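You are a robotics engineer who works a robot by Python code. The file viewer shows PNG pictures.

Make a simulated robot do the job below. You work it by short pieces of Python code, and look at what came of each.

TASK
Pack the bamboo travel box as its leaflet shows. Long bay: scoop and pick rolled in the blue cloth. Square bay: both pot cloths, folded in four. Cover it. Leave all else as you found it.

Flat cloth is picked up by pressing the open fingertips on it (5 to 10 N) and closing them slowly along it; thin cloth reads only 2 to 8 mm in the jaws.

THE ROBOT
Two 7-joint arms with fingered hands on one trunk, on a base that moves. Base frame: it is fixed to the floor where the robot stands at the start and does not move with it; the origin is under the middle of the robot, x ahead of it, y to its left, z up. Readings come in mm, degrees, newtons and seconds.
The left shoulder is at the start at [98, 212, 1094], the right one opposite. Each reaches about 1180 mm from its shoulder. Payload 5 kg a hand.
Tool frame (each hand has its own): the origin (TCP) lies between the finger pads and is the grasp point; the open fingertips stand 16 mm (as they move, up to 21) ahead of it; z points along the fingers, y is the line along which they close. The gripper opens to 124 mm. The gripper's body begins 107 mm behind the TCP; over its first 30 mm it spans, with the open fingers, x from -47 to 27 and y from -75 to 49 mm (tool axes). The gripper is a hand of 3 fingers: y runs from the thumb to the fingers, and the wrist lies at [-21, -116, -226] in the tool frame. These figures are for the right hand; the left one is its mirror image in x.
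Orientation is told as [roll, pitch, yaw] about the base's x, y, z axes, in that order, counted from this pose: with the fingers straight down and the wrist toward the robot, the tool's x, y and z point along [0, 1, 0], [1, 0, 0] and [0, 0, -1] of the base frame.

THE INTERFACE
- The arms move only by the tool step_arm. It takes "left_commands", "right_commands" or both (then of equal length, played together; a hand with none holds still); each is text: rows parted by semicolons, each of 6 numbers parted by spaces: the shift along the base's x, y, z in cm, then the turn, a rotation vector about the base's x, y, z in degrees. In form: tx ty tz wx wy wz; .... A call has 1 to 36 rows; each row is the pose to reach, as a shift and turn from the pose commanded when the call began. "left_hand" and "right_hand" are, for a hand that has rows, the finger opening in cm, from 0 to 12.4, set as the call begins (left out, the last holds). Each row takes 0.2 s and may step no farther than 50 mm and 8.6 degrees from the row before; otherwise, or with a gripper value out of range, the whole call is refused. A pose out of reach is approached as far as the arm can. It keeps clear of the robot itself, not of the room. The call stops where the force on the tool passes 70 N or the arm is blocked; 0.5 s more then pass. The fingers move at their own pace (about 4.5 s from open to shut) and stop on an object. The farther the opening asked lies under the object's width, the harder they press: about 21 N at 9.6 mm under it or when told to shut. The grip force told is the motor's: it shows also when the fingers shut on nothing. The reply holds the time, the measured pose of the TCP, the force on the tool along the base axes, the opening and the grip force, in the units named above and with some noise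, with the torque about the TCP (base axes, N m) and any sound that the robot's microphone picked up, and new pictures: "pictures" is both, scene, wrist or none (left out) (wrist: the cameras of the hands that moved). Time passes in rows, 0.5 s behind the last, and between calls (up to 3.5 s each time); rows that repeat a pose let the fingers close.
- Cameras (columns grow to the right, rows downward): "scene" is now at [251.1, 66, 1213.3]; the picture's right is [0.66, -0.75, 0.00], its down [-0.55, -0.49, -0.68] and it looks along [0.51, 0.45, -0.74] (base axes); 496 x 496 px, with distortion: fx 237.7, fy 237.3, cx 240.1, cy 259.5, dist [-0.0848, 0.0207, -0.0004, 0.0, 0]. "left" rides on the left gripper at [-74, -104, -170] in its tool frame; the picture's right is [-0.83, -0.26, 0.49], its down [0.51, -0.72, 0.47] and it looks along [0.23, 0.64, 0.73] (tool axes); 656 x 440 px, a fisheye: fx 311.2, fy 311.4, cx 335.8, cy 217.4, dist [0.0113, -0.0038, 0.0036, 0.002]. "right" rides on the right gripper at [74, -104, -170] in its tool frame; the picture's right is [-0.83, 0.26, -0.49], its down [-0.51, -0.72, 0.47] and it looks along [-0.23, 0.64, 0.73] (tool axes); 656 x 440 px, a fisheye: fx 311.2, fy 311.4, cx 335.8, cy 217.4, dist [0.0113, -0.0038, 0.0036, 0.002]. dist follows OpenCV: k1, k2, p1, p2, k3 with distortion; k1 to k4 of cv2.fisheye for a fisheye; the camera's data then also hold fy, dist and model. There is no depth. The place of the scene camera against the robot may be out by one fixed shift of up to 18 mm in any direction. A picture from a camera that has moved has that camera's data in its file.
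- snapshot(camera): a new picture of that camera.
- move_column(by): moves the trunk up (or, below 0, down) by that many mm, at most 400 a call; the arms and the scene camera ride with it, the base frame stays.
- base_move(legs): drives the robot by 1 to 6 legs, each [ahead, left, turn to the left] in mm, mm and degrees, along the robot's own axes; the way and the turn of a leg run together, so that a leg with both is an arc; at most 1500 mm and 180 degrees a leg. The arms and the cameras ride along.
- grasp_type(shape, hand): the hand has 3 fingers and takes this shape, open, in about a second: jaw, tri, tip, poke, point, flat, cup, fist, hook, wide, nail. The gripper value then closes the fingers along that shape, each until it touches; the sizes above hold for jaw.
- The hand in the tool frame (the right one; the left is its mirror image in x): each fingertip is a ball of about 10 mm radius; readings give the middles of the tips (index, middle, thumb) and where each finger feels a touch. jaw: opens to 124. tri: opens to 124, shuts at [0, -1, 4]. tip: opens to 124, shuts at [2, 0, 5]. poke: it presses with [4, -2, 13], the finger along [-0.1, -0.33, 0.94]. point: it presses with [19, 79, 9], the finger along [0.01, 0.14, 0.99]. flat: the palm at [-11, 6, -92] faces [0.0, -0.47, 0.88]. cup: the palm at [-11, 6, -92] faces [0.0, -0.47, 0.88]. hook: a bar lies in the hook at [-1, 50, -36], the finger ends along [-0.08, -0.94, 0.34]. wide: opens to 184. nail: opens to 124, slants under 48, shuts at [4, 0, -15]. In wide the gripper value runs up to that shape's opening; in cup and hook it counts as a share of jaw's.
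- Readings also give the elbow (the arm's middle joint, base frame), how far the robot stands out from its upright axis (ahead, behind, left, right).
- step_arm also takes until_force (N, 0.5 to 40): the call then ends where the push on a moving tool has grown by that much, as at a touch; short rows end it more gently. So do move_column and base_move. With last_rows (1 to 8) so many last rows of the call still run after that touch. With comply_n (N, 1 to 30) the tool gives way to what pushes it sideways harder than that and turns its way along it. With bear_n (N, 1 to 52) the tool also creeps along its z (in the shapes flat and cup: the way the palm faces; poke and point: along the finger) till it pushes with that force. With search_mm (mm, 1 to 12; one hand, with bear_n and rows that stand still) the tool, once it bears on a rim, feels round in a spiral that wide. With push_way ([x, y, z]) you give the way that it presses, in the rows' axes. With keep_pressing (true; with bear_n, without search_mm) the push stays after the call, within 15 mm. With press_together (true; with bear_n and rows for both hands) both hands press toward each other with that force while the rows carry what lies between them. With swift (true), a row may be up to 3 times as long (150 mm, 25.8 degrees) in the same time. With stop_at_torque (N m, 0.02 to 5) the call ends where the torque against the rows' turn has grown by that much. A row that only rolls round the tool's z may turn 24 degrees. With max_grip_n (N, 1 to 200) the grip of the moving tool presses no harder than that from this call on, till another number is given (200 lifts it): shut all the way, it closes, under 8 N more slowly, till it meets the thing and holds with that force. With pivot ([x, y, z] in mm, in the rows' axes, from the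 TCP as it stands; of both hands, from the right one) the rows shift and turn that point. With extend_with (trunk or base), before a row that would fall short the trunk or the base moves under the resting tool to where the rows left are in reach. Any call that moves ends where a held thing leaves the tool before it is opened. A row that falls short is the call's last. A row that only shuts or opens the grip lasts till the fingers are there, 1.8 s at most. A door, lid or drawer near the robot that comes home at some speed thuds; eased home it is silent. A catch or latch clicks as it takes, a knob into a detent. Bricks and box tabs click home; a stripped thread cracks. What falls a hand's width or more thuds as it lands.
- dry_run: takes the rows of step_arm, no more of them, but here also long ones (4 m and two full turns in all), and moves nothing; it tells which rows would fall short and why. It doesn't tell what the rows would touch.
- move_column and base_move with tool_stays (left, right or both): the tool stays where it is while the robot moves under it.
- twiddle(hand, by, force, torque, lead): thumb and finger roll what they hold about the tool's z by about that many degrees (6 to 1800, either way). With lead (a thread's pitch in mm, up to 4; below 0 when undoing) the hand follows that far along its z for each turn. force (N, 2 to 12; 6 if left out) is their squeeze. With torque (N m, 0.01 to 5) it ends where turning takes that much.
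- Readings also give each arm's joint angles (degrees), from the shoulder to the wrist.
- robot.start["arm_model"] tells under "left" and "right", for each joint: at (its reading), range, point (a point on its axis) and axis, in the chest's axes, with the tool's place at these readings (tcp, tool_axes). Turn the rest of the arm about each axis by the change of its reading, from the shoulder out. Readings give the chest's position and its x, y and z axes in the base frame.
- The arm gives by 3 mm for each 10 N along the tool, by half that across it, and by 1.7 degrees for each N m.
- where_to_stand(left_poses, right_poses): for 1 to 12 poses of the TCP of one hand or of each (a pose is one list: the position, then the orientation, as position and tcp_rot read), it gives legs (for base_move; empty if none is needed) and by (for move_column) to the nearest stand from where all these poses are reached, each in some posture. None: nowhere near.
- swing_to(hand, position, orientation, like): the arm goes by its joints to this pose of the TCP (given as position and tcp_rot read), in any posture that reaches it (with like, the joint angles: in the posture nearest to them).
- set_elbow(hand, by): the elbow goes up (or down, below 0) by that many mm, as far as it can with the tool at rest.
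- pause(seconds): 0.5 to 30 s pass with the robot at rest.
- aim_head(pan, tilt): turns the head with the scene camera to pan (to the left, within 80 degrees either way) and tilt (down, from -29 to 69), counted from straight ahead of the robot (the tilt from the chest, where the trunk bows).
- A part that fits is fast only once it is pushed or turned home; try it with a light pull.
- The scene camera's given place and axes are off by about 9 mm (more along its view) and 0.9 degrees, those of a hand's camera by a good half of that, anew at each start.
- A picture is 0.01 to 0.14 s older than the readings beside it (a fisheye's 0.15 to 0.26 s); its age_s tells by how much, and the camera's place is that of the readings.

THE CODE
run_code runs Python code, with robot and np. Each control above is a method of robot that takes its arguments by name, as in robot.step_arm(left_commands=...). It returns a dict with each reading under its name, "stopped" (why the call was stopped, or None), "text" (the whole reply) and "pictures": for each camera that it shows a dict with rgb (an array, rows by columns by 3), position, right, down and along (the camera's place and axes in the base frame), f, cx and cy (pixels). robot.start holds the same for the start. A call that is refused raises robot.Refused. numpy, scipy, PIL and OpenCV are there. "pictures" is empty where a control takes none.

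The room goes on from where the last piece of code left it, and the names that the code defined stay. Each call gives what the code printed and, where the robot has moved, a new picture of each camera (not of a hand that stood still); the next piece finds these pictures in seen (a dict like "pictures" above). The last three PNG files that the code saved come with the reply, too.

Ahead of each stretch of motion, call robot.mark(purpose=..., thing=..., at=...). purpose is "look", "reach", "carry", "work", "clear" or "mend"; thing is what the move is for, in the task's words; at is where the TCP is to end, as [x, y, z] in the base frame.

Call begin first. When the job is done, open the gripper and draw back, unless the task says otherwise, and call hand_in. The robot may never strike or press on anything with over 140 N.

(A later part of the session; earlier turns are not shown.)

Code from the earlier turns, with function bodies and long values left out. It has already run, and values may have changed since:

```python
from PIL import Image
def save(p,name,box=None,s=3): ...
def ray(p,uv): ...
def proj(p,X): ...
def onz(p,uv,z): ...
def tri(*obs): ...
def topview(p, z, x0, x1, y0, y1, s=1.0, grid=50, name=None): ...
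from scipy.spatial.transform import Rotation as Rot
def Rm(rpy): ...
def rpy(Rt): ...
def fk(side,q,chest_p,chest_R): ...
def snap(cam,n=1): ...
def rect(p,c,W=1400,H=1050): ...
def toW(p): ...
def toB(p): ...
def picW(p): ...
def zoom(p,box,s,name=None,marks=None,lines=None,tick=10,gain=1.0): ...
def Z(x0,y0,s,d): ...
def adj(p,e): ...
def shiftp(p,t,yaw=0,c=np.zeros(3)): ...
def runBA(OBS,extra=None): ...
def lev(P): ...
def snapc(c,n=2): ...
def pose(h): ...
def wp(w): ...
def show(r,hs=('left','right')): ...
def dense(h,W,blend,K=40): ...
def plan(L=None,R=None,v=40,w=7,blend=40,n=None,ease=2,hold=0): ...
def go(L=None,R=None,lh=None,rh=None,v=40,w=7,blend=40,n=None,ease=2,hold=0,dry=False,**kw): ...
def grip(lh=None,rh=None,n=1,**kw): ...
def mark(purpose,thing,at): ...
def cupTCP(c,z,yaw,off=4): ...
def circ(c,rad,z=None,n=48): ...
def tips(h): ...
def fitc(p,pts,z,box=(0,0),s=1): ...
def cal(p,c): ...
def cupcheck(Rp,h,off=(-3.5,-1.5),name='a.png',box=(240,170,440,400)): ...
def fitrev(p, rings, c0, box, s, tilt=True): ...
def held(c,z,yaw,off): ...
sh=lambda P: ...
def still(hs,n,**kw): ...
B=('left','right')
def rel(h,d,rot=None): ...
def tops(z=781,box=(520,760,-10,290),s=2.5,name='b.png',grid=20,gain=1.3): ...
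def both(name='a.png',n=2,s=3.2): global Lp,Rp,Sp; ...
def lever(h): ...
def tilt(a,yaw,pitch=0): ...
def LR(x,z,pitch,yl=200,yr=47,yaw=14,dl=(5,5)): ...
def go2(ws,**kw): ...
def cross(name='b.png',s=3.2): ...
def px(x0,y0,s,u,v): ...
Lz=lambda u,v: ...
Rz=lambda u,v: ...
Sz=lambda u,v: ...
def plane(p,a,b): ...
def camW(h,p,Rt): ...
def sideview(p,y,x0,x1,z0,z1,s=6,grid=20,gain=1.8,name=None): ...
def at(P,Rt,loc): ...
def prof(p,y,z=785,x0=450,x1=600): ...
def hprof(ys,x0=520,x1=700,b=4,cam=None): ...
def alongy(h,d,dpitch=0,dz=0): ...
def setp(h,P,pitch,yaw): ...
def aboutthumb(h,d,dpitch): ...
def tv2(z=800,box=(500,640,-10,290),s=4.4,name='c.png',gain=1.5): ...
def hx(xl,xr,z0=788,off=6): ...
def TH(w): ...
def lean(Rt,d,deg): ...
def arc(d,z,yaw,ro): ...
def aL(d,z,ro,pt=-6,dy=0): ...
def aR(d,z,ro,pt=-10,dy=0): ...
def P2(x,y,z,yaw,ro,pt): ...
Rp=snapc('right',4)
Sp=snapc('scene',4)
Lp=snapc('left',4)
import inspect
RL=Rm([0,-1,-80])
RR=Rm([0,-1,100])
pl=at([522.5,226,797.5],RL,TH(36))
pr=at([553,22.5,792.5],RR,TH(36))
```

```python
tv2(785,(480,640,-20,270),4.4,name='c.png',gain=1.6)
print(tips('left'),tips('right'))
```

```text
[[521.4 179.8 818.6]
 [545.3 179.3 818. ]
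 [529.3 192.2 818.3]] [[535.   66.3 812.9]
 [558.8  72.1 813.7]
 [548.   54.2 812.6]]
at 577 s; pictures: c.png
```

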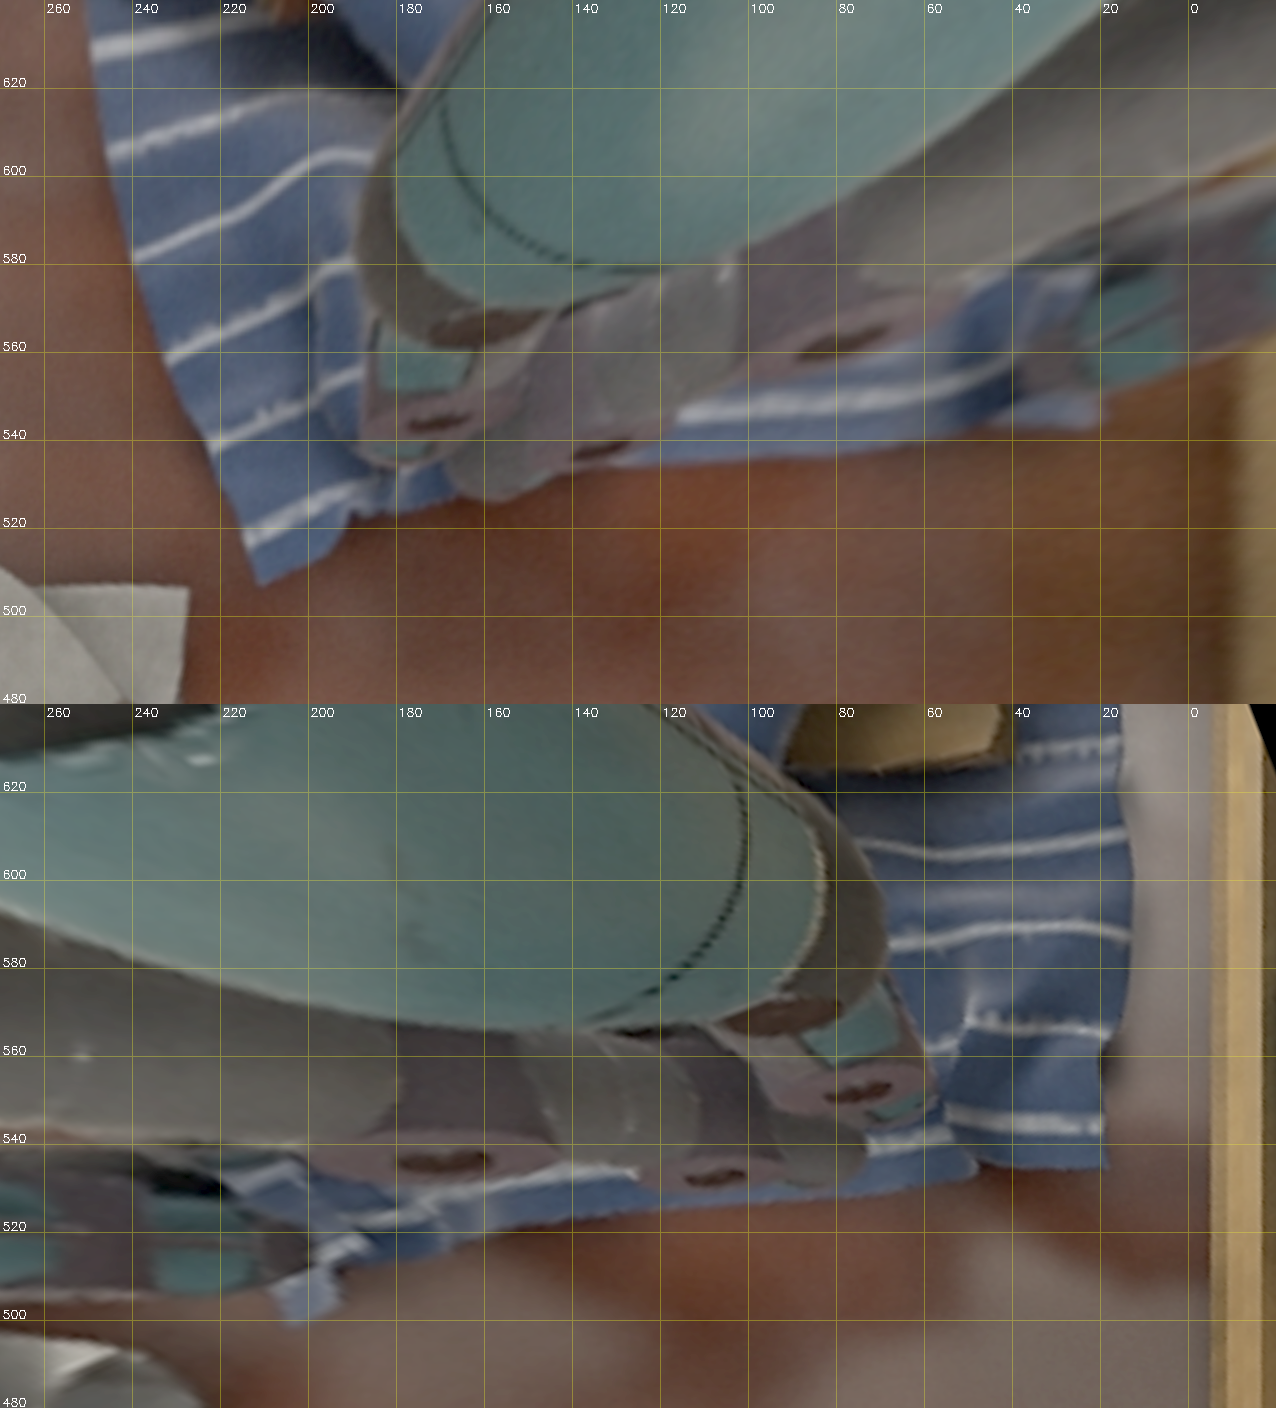

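```python
mark('mend','blue cloth',[546,53,796])
RL=Rm([0,-1,-80]); RR=Rm([0,-1,96])
pl=at([527,211.5,800],RL,TH(26)); pr=at([548,29,795],RR,TH(26))
print(pl[0],pr[0])
r=go(L=[(pl[0]+[0,1,20],RL),pl],R=[(pr[0]+[0,-1,20],RR),pr],n=8,lh=26,rh=26,v=[3,8])
r=still(B,5,bear_n=9)
lever('left');lever('right')
print(tips('left'),tips('right'))
both()
```

```text
[531.2 187.9 804.2] [545.5  52.8 799.2]
L p [531.4 188.1 803.7] rpy [  0.1  -1.  -80.1] F [ 0.2  0.4 -0.4] T [-9.  4. -1.] w 27.4 g 0.1 elb [ 177.  566. 1094.]
R p [544.8  52.5 798.8] rpy [ 0.2 -1.3 96.2] F [ 0.1  0.5 -0.2] T [-8.  2.  5.] w 25.3 g 0.0 elb [ 419. -424. 1227.]
t 579.2 stopped: None ["left joints allow a turn about the tool's z of: [160.0, -200.0]", "right joints allow a turn about the tool's z of: [10.0, -150.0]"]
L p [530.7 188.2 801.4] rpy [  0.1  -0.5 -80. ] F [-0.2  1.7 11.1] T [24. 14. -3.] w 24.4 g 0.0 elb [ 178.  565. 1093.]
R p [544.1  53.5 794.4] rpy [ 0.1 -0.8 96.2] F [ 0.7 -0.6  7.5] T [-11.   3.   4.] w 28.6 g 5.8 elb [ 420. -420. 1225.]
t 580.8 stopped: None ['left_touch: [-, -, [-3.6, -27.4, 16.8]]', 'right_touch: [-, -, [3.7, -28.3, 16.4]]', "left joints allow a turn about the tool's z of: [160.0, -200.0]", "right joints allow a turn about the tool's z of: [10.0, -150.0]"]
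left Ftool [  0.1  -1.6 -11.1] load centre y_t -21.8
right Ftool [-0.6 -0.5 -7.5] load centre y_t -12.5
[[526.3 164.5 795.9]
 [549.7 169.3 797.1]
 [526.1 211.3 797.9]] [[534.1  74.5 790.2]
 [556.7  77.7 790.1]
 [546.1  30.  791. ]]
at 581 s; pictures: scene, right, left, a.png
```

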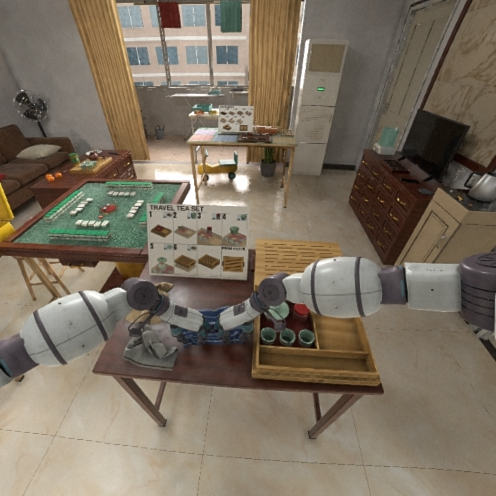

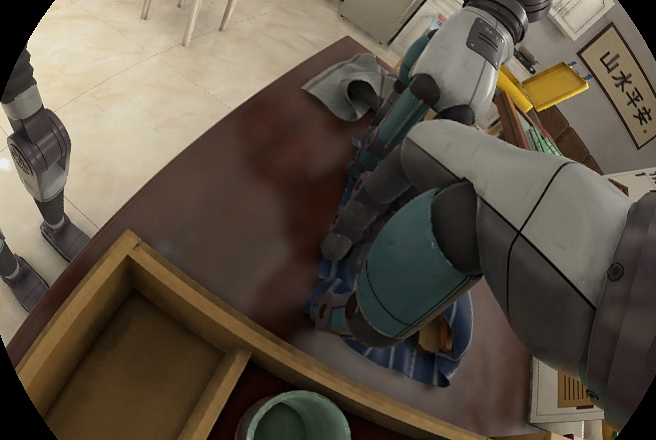

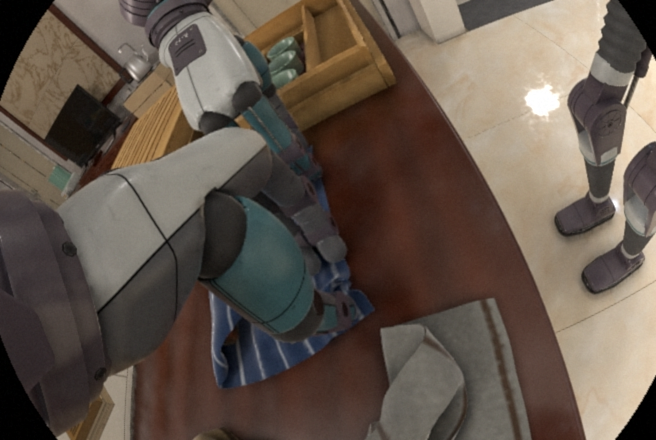

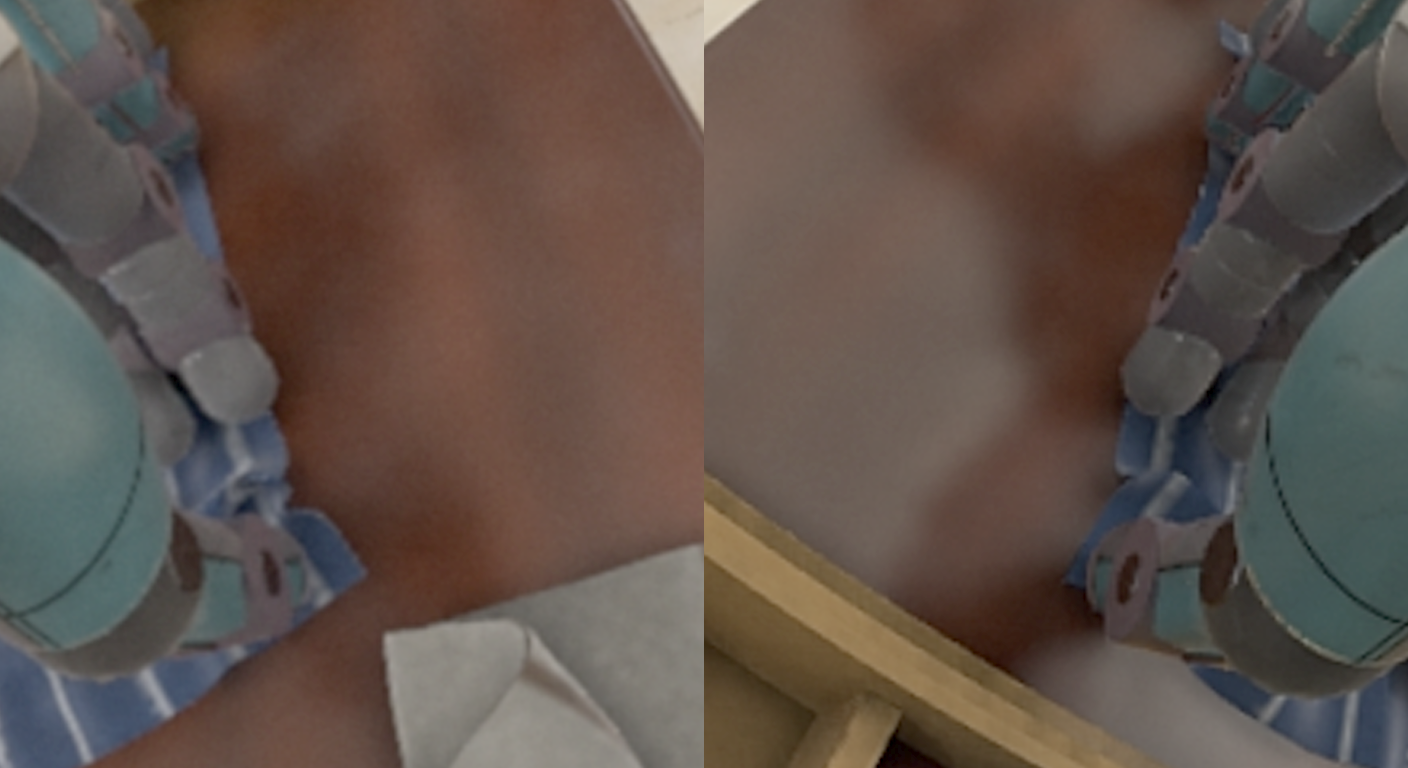

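```python
mark('work','blue cloth',[545,64,820])
r=go(L=[alongy('left',8,0)],R=[alongy('right',8,0)],n=6,ease=0.5,hold=3,bear_n=9,lh=0,rh=0,max_grip_n=16)
r=go(L=[alongy('left',3,-5,24)],R=[alongy('right',3,-5,24)],v=7,hold=1)
both()
zoom(Sp,(160,280,270,360),11,name='b.png',gain=1.6)
```

```text
L p [532.2 180.4 801.4] rpy [  0.1  -0.9 -80. ] F [-1.8  1.8  7.5] T [ 8. 12.  0.] w 0.0 g 16.2 elb [ 181.  562. 1090.]
R p [543.9  61.  793.5] rpy [ 0.1 -1.  96.2] F [-0.1 -2.1  8.8] T [-3. 15.  7.] w 4.2 g 15.5 elb [ 422. -414. 1223.]
t 583.2 stopped: None ['right_touch: [[14.1, 8.5, 15.7], -, [5.1, -11.8, 14.4]]', "left joints allow a turn about the tool's z of: [160.0, -200.0]", "right joints allow a turn about the tool's z of: [10.0, -150.0]"]
L p [533.6 177.1 821.8] rpy [ -0.1  -6.2 -80. ] F [ 0.4 -0.1 -0.3] T [-2.  6. -3.] w 0.0 g 16.4 elb [ 170.  569. 1094.]
R p [542.9  64.8 813.2] rpy [ 0.5 -6.  96.2] F [ 0.7  0.6 -0.3] T [-5. 11. 10.] w 3.1 g 16.2 elb [ 407. -433. 1211.]
t 585.5 stopped: None ["left joints allow a turn about the tool's z of: [160.0, -190.0]", "right joints allow a turn about the tool's z of: [10.0, -150.0]"]
at 586 s; pictures: scene, right, left, a.png, b.png
```

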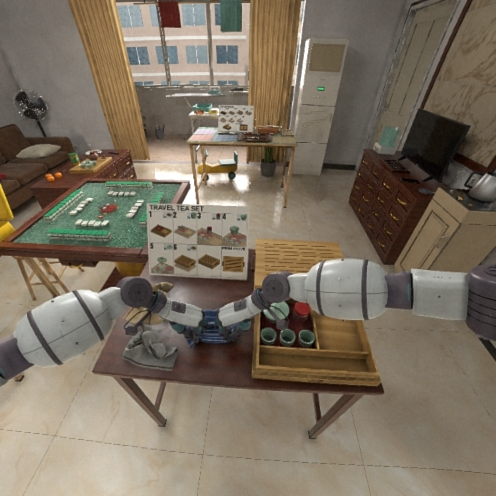

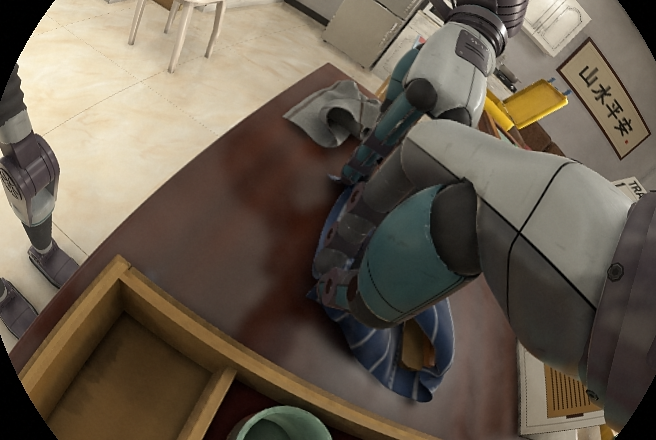

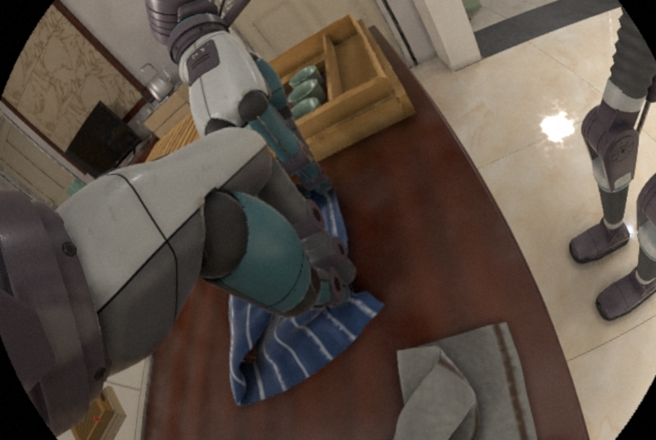

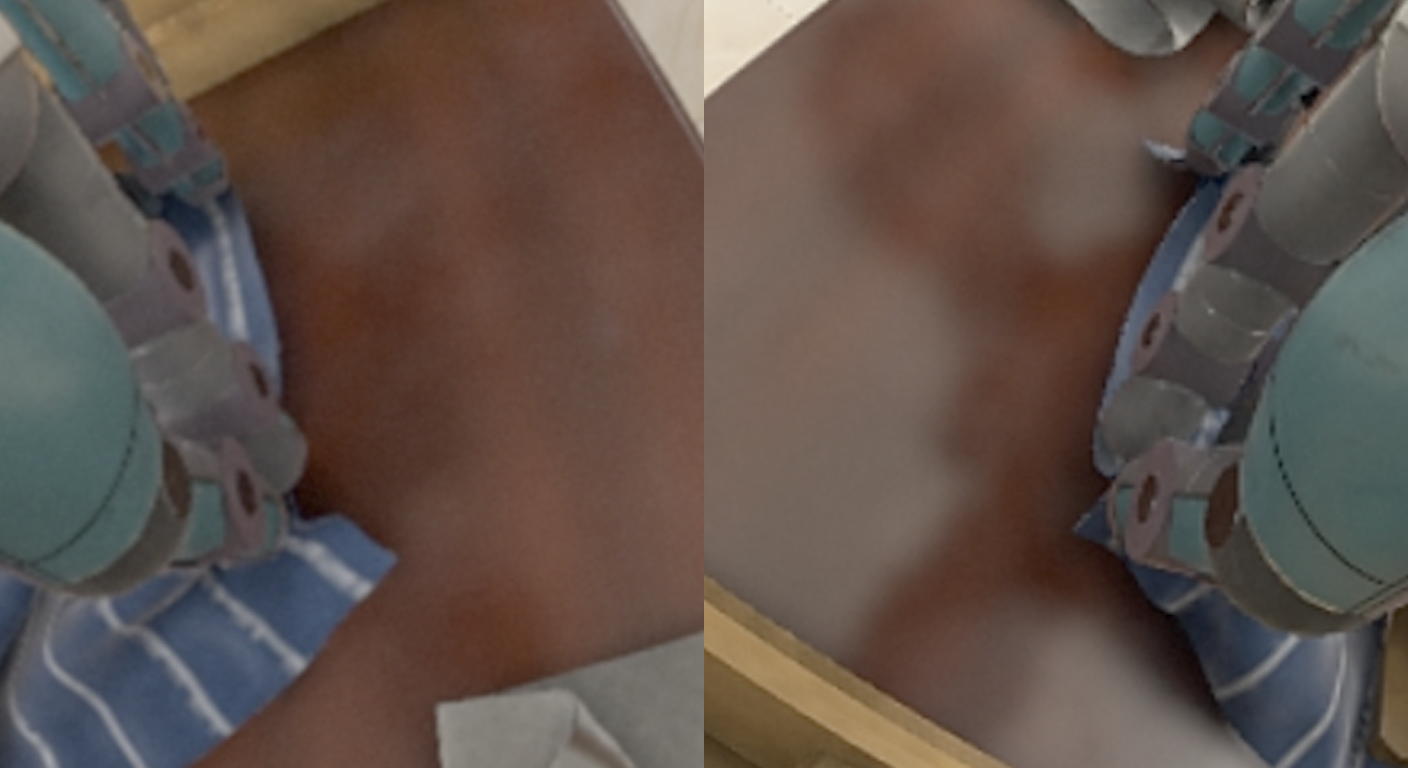

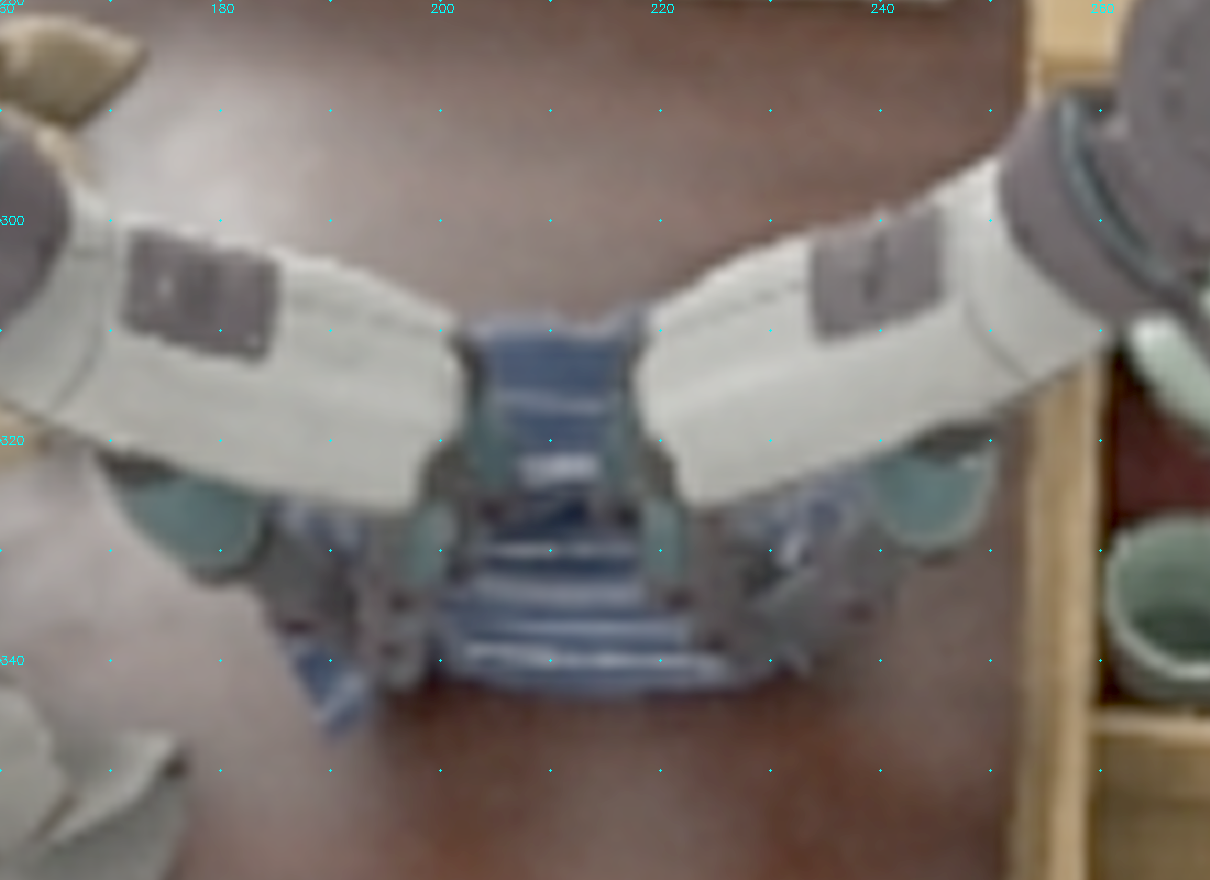

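```python
mark('work','blue cloth',[655,70,897])
Lw=[[560,180,856,0,-7,-82],[612,183,884,0,-7,-86],[650,184,903,0,-7,-88]]
Rw=[[568,67,851,0,-7,95],[614,69,879,0,-7,93],[648,70,898,0,-7,92]]
r=go(L=Lw,R=Rw,v=13,hold=1)
both()
zoom(Sp,(160,270,270,350),11,name='b.png',gain=1.6)
Image.fromarray(np.hstack([zoom(Lp,(220,150,480,440),3,gain=1.6),zoom(Rp,(200,150,460,440),3,gain=1.6)])).save('a.png')
```

```text
L p [649.4 183.9 902.7] rpy [  0.2  -6.6 -88.2] F [ 0.1 -0.  -0.3] T [-2.  5. -3.] w 0.0 g 16.1 elb [ 268.  521. 1107.]
R p [648.1  69.5 897. ] rpy [-0.3 -7.1 92.1] F [ 0.5  0.2 -0.3] T [-3.  7.  8.] w 3.1 g 16.0 elb [ 430. -416. 1245.]
t 589.1 stopped: None ["left joints allow a turn about the tool's z of: [130.0, -150.0]", "right joints allow a turn about the tool's z of: [20.0, -140.0]"]
at 589 s; pictures: scene, right, left, b.png, a.png
```

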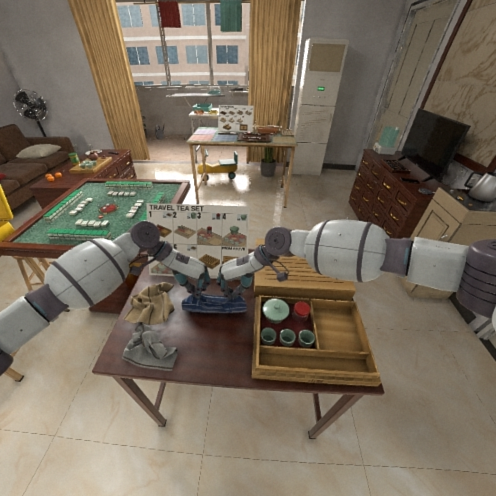

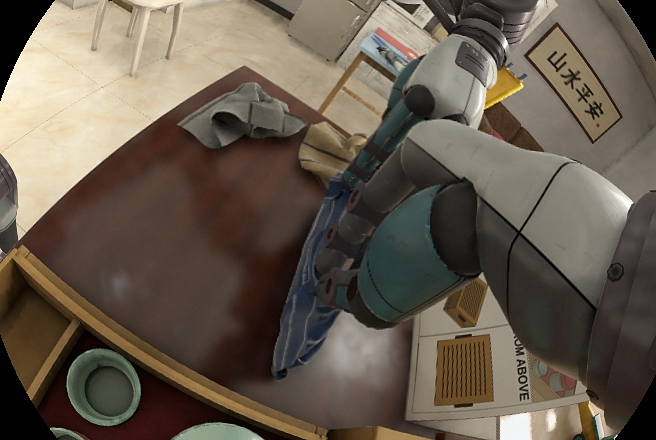

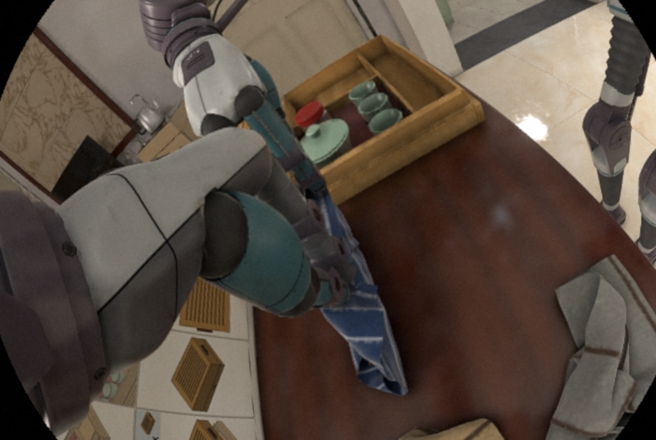

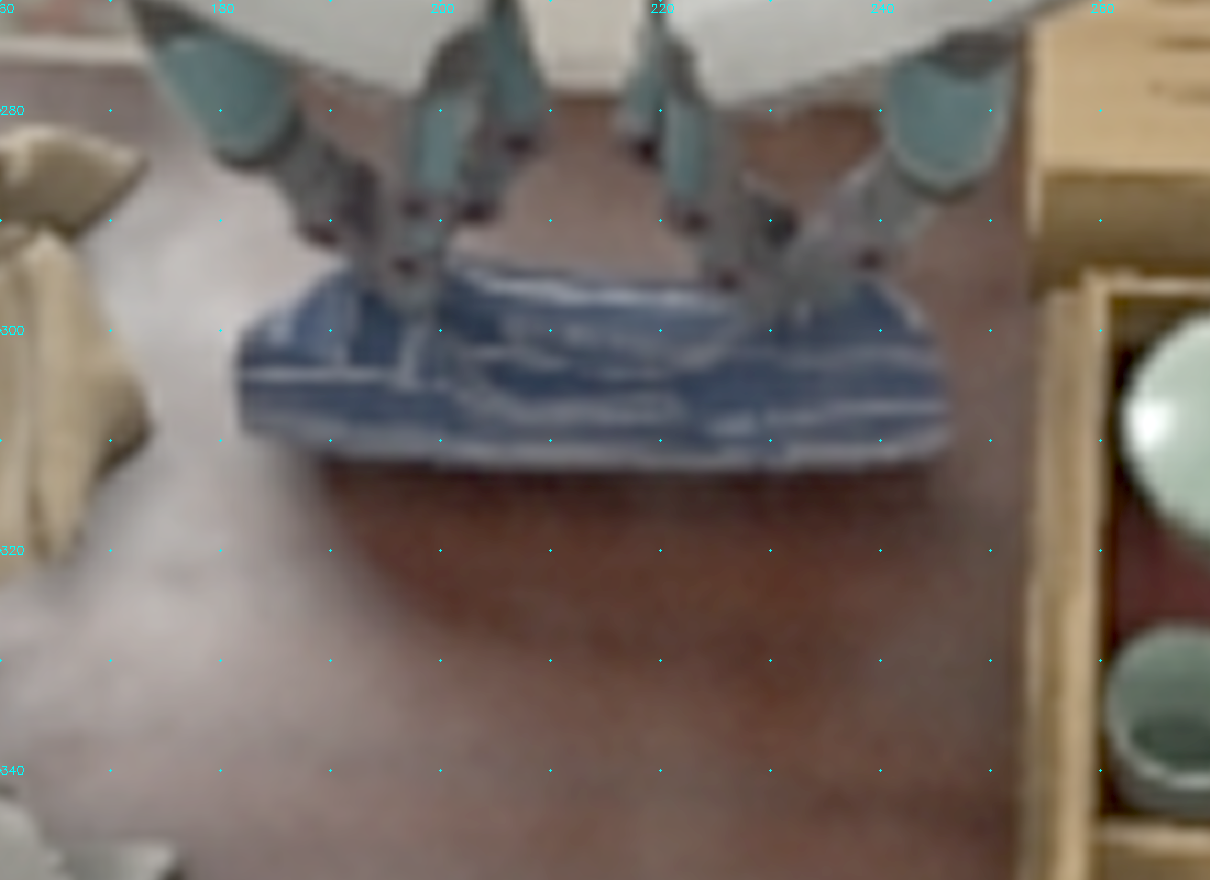

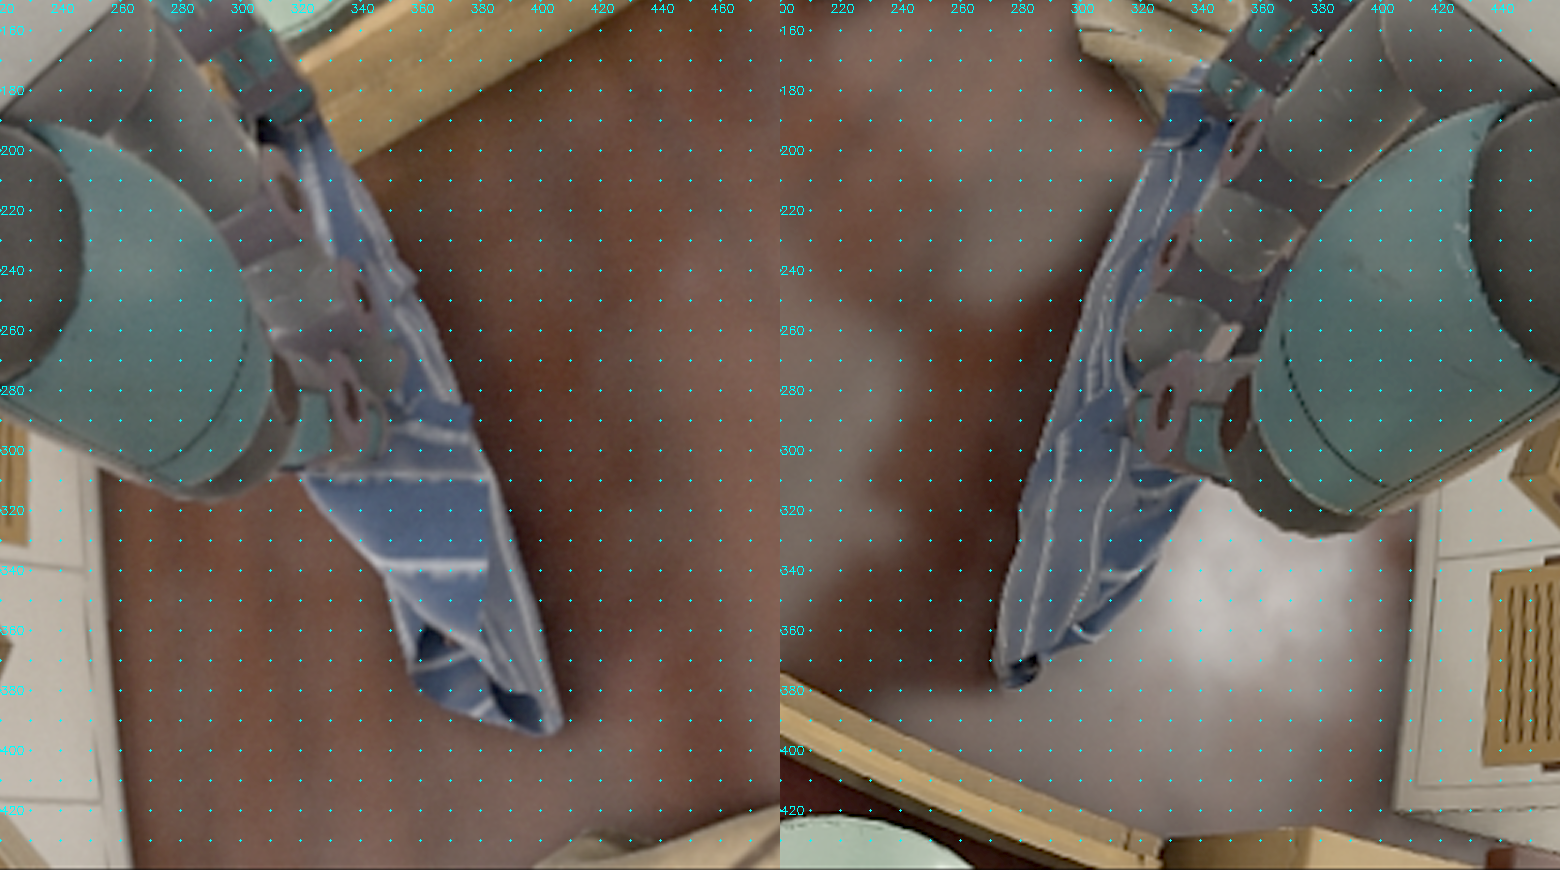

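```python
print(onz(Lp,(405,393),790),onz(Lp,(358,378),790),onz(Rp,(274,377),785),onz(Rp,(305,362),785),onz(Sp,(213,312.5),790))
Lw=[[688,184,890,0,-7,-89],[722,184,856,0,-7,-90],[742,184,818,0,-6,-90]]
Rw=[[684,70,885,0,-7,91],[718,70,851,0,-7,90],[737,70,813,0,-6,90]]
r=go(L=Lw,R=Rw,v=13,hold=1)
both()
zoom(Sp,(160,260,270,340),11,name='b.png',gain=1.6)
Image.fromarray(np.hstack([zoom(Lp,(260,130,560,440),2.8,gain=1.6),zoom(Rp,(120,130,420,440),2.8,gain=1.6)])).save('a.png')
tv2(790,(600,790,-20,290),4,name='c.png',gain=1.6)
```

```text
[656.6 252.7 790. ] [697.2 223.  790. ] [663.3  18.5 785. ] [687.2  45.5 785. ] [651.2 140.1 790. ]
L p [742.4 183.6 818. ] rpy [  0.2  -6.3 -89.8] F [0.2 0.4 0. ] T [-8.  6. -1.] w 0.0 g 15.7 elb [ 338.  431. 1095.]
R p [737.3  69.4 813.9] rpy [ 0.  -6.1 90. ] F [ 0.4  0.3 -0.2] T [-3.  5.  6.] w 3.1 g 16.2 elb [ 439. -332. 1186.]
t 592.2 stopped: None ["left joints allow a turn about the tool's z of: [100.0, -270.0]", "right joints allow a turn about the tool's z of: [30.0, -50.0]"]
at 592 s; pictures: scene, right, left, b.png, a.png, c.png
```

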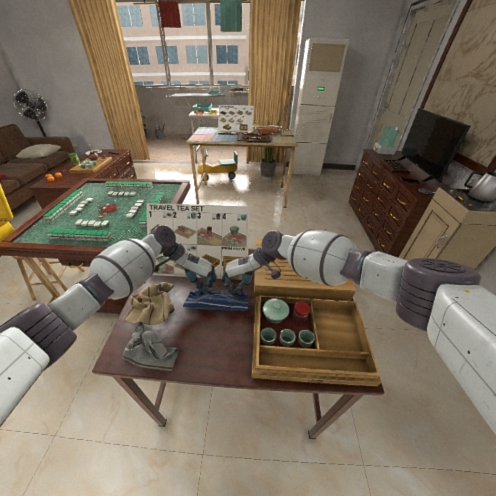

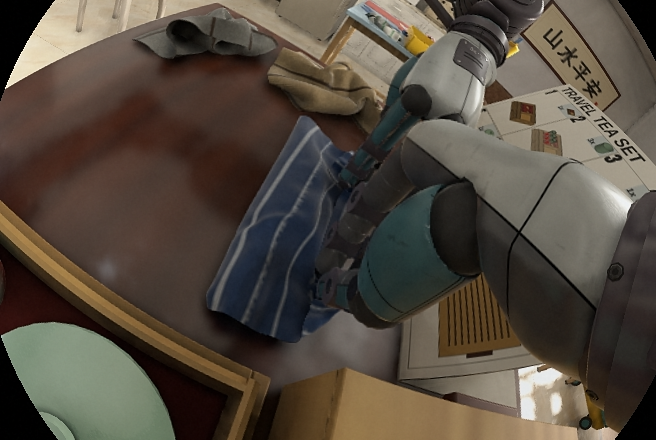

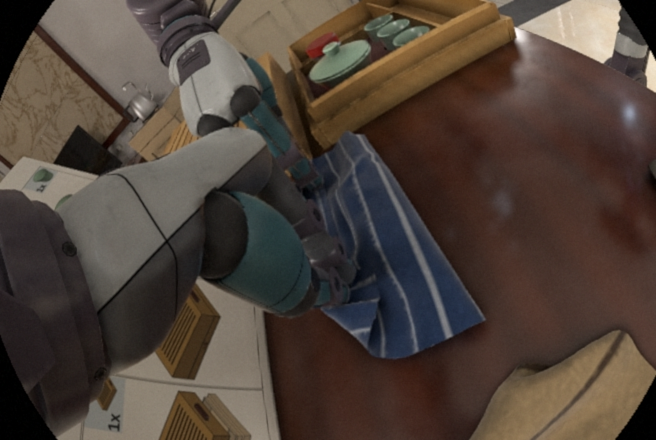

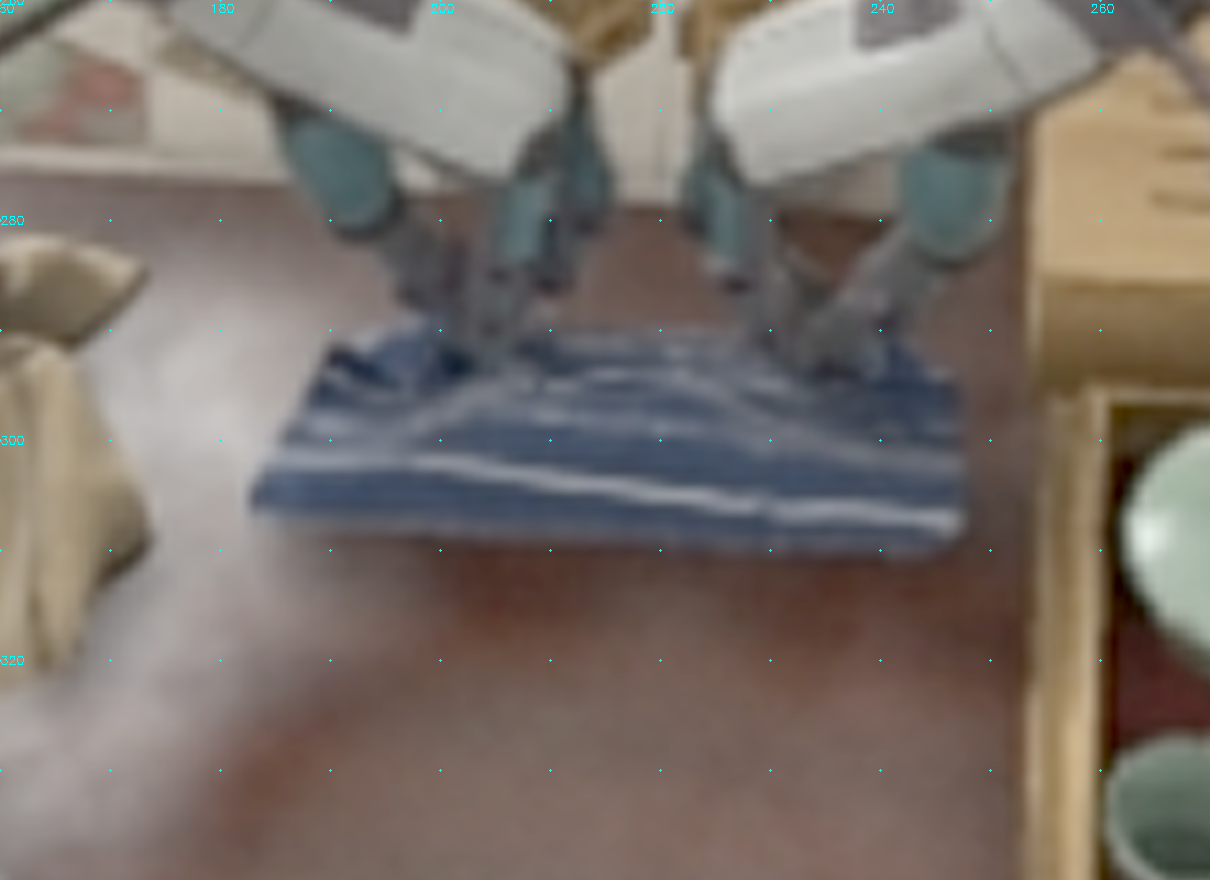

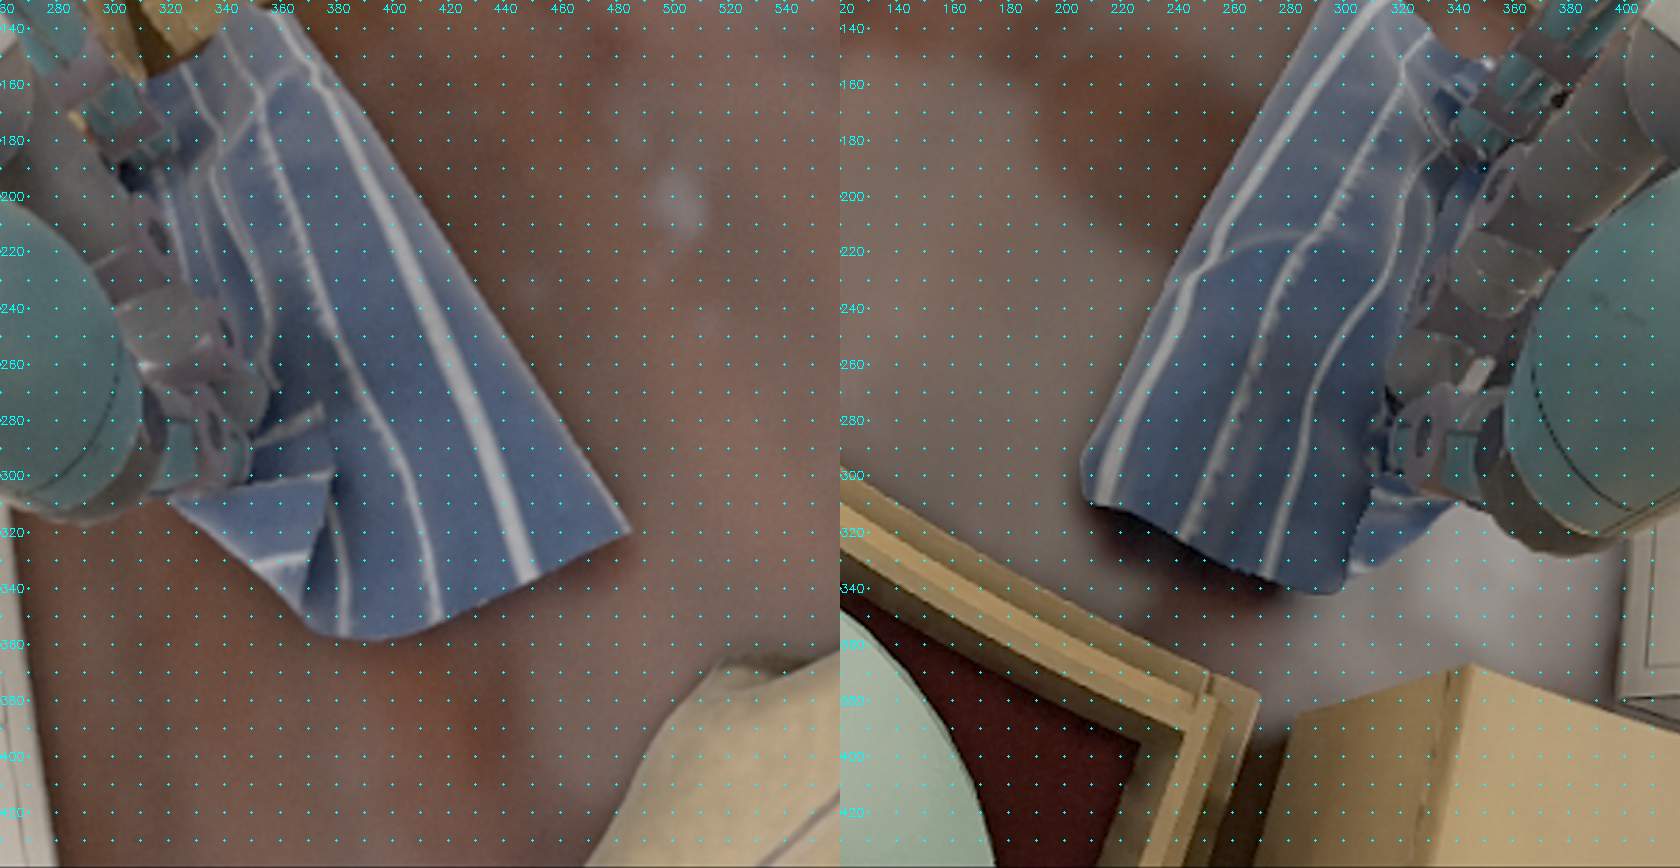

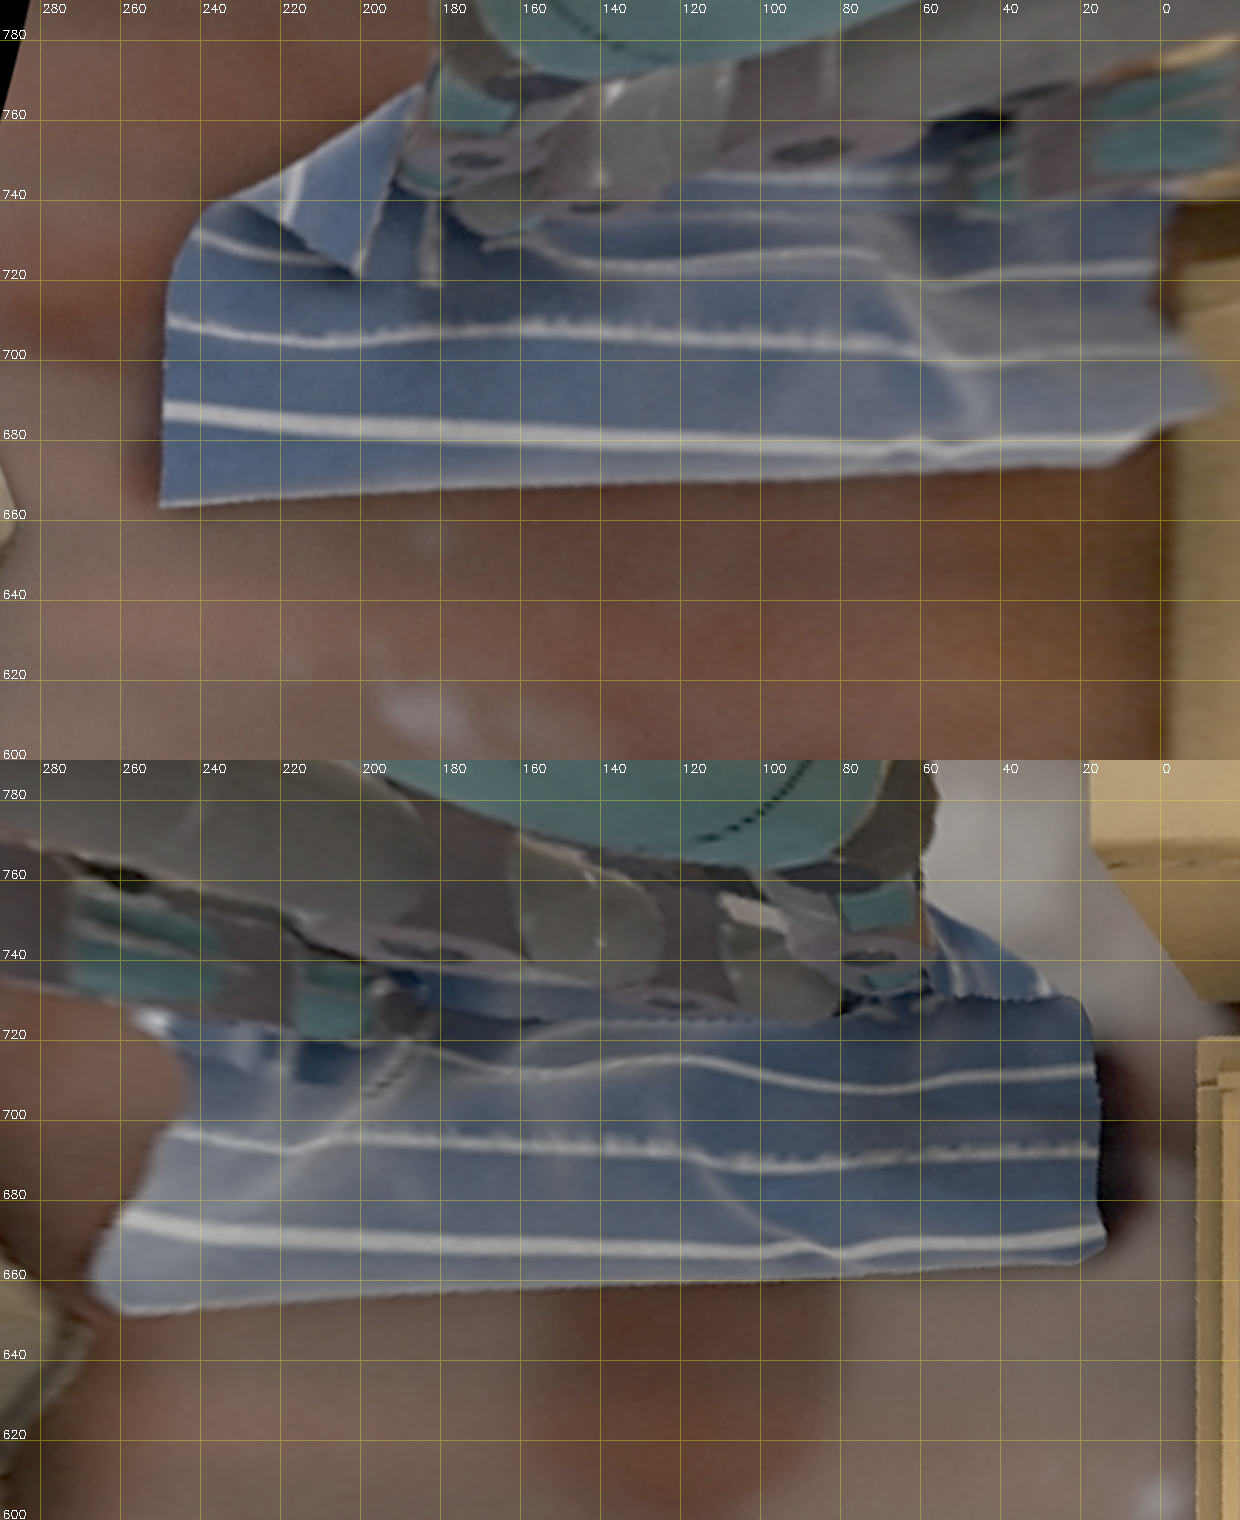

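```python
def rx(h,rp,a): return Rot.from_euler('y',a,degrees=True).as_matrix()@Rm(rp)
Lw=[([758,184,814],rx('l',[0,-6,-90],8)),([772,184,808],rx('l',[0,-6,-90],12))]
Rw=[([753,70,809],rx('r',[0,-6,90],8)),([767,70,803],rx('r',[0,-6,90],12))]
r=go(L=Lw,R=Rw,v=9,hold=1)
both()
tv2(790,(620,810,-20,290),4,name='c.png',gain=1.6)
zoom(Sp,(160,260,270,340),11,name='b.png',gain=1.6)
```

```text
L p [771.8 184.  808.2] rpy [-12.2  -5.9 -88.9] F [ 0.4  0.  -0.5] T [-8.  9. -2.] w 0.0 g 15.6 elb [ 413.  337. 1138.]
R p [767.4  69.6 802.9] rpy [12.3 -5.7 88.6] F [0.4 0.7 0. ] T [-10.   3.   9.] w 3.1 g 15.7 elb [ 451. -217. 1174.]
t 594.2 stopped: None ["left joints allow a turn about the tool's z of: [0.0, -210.0]", "right joints allow a turn about the tool's z of: [50.0, 0.0]"]
at 594 s; pictures: scene, right, left, a.png, c.png, b.png
```

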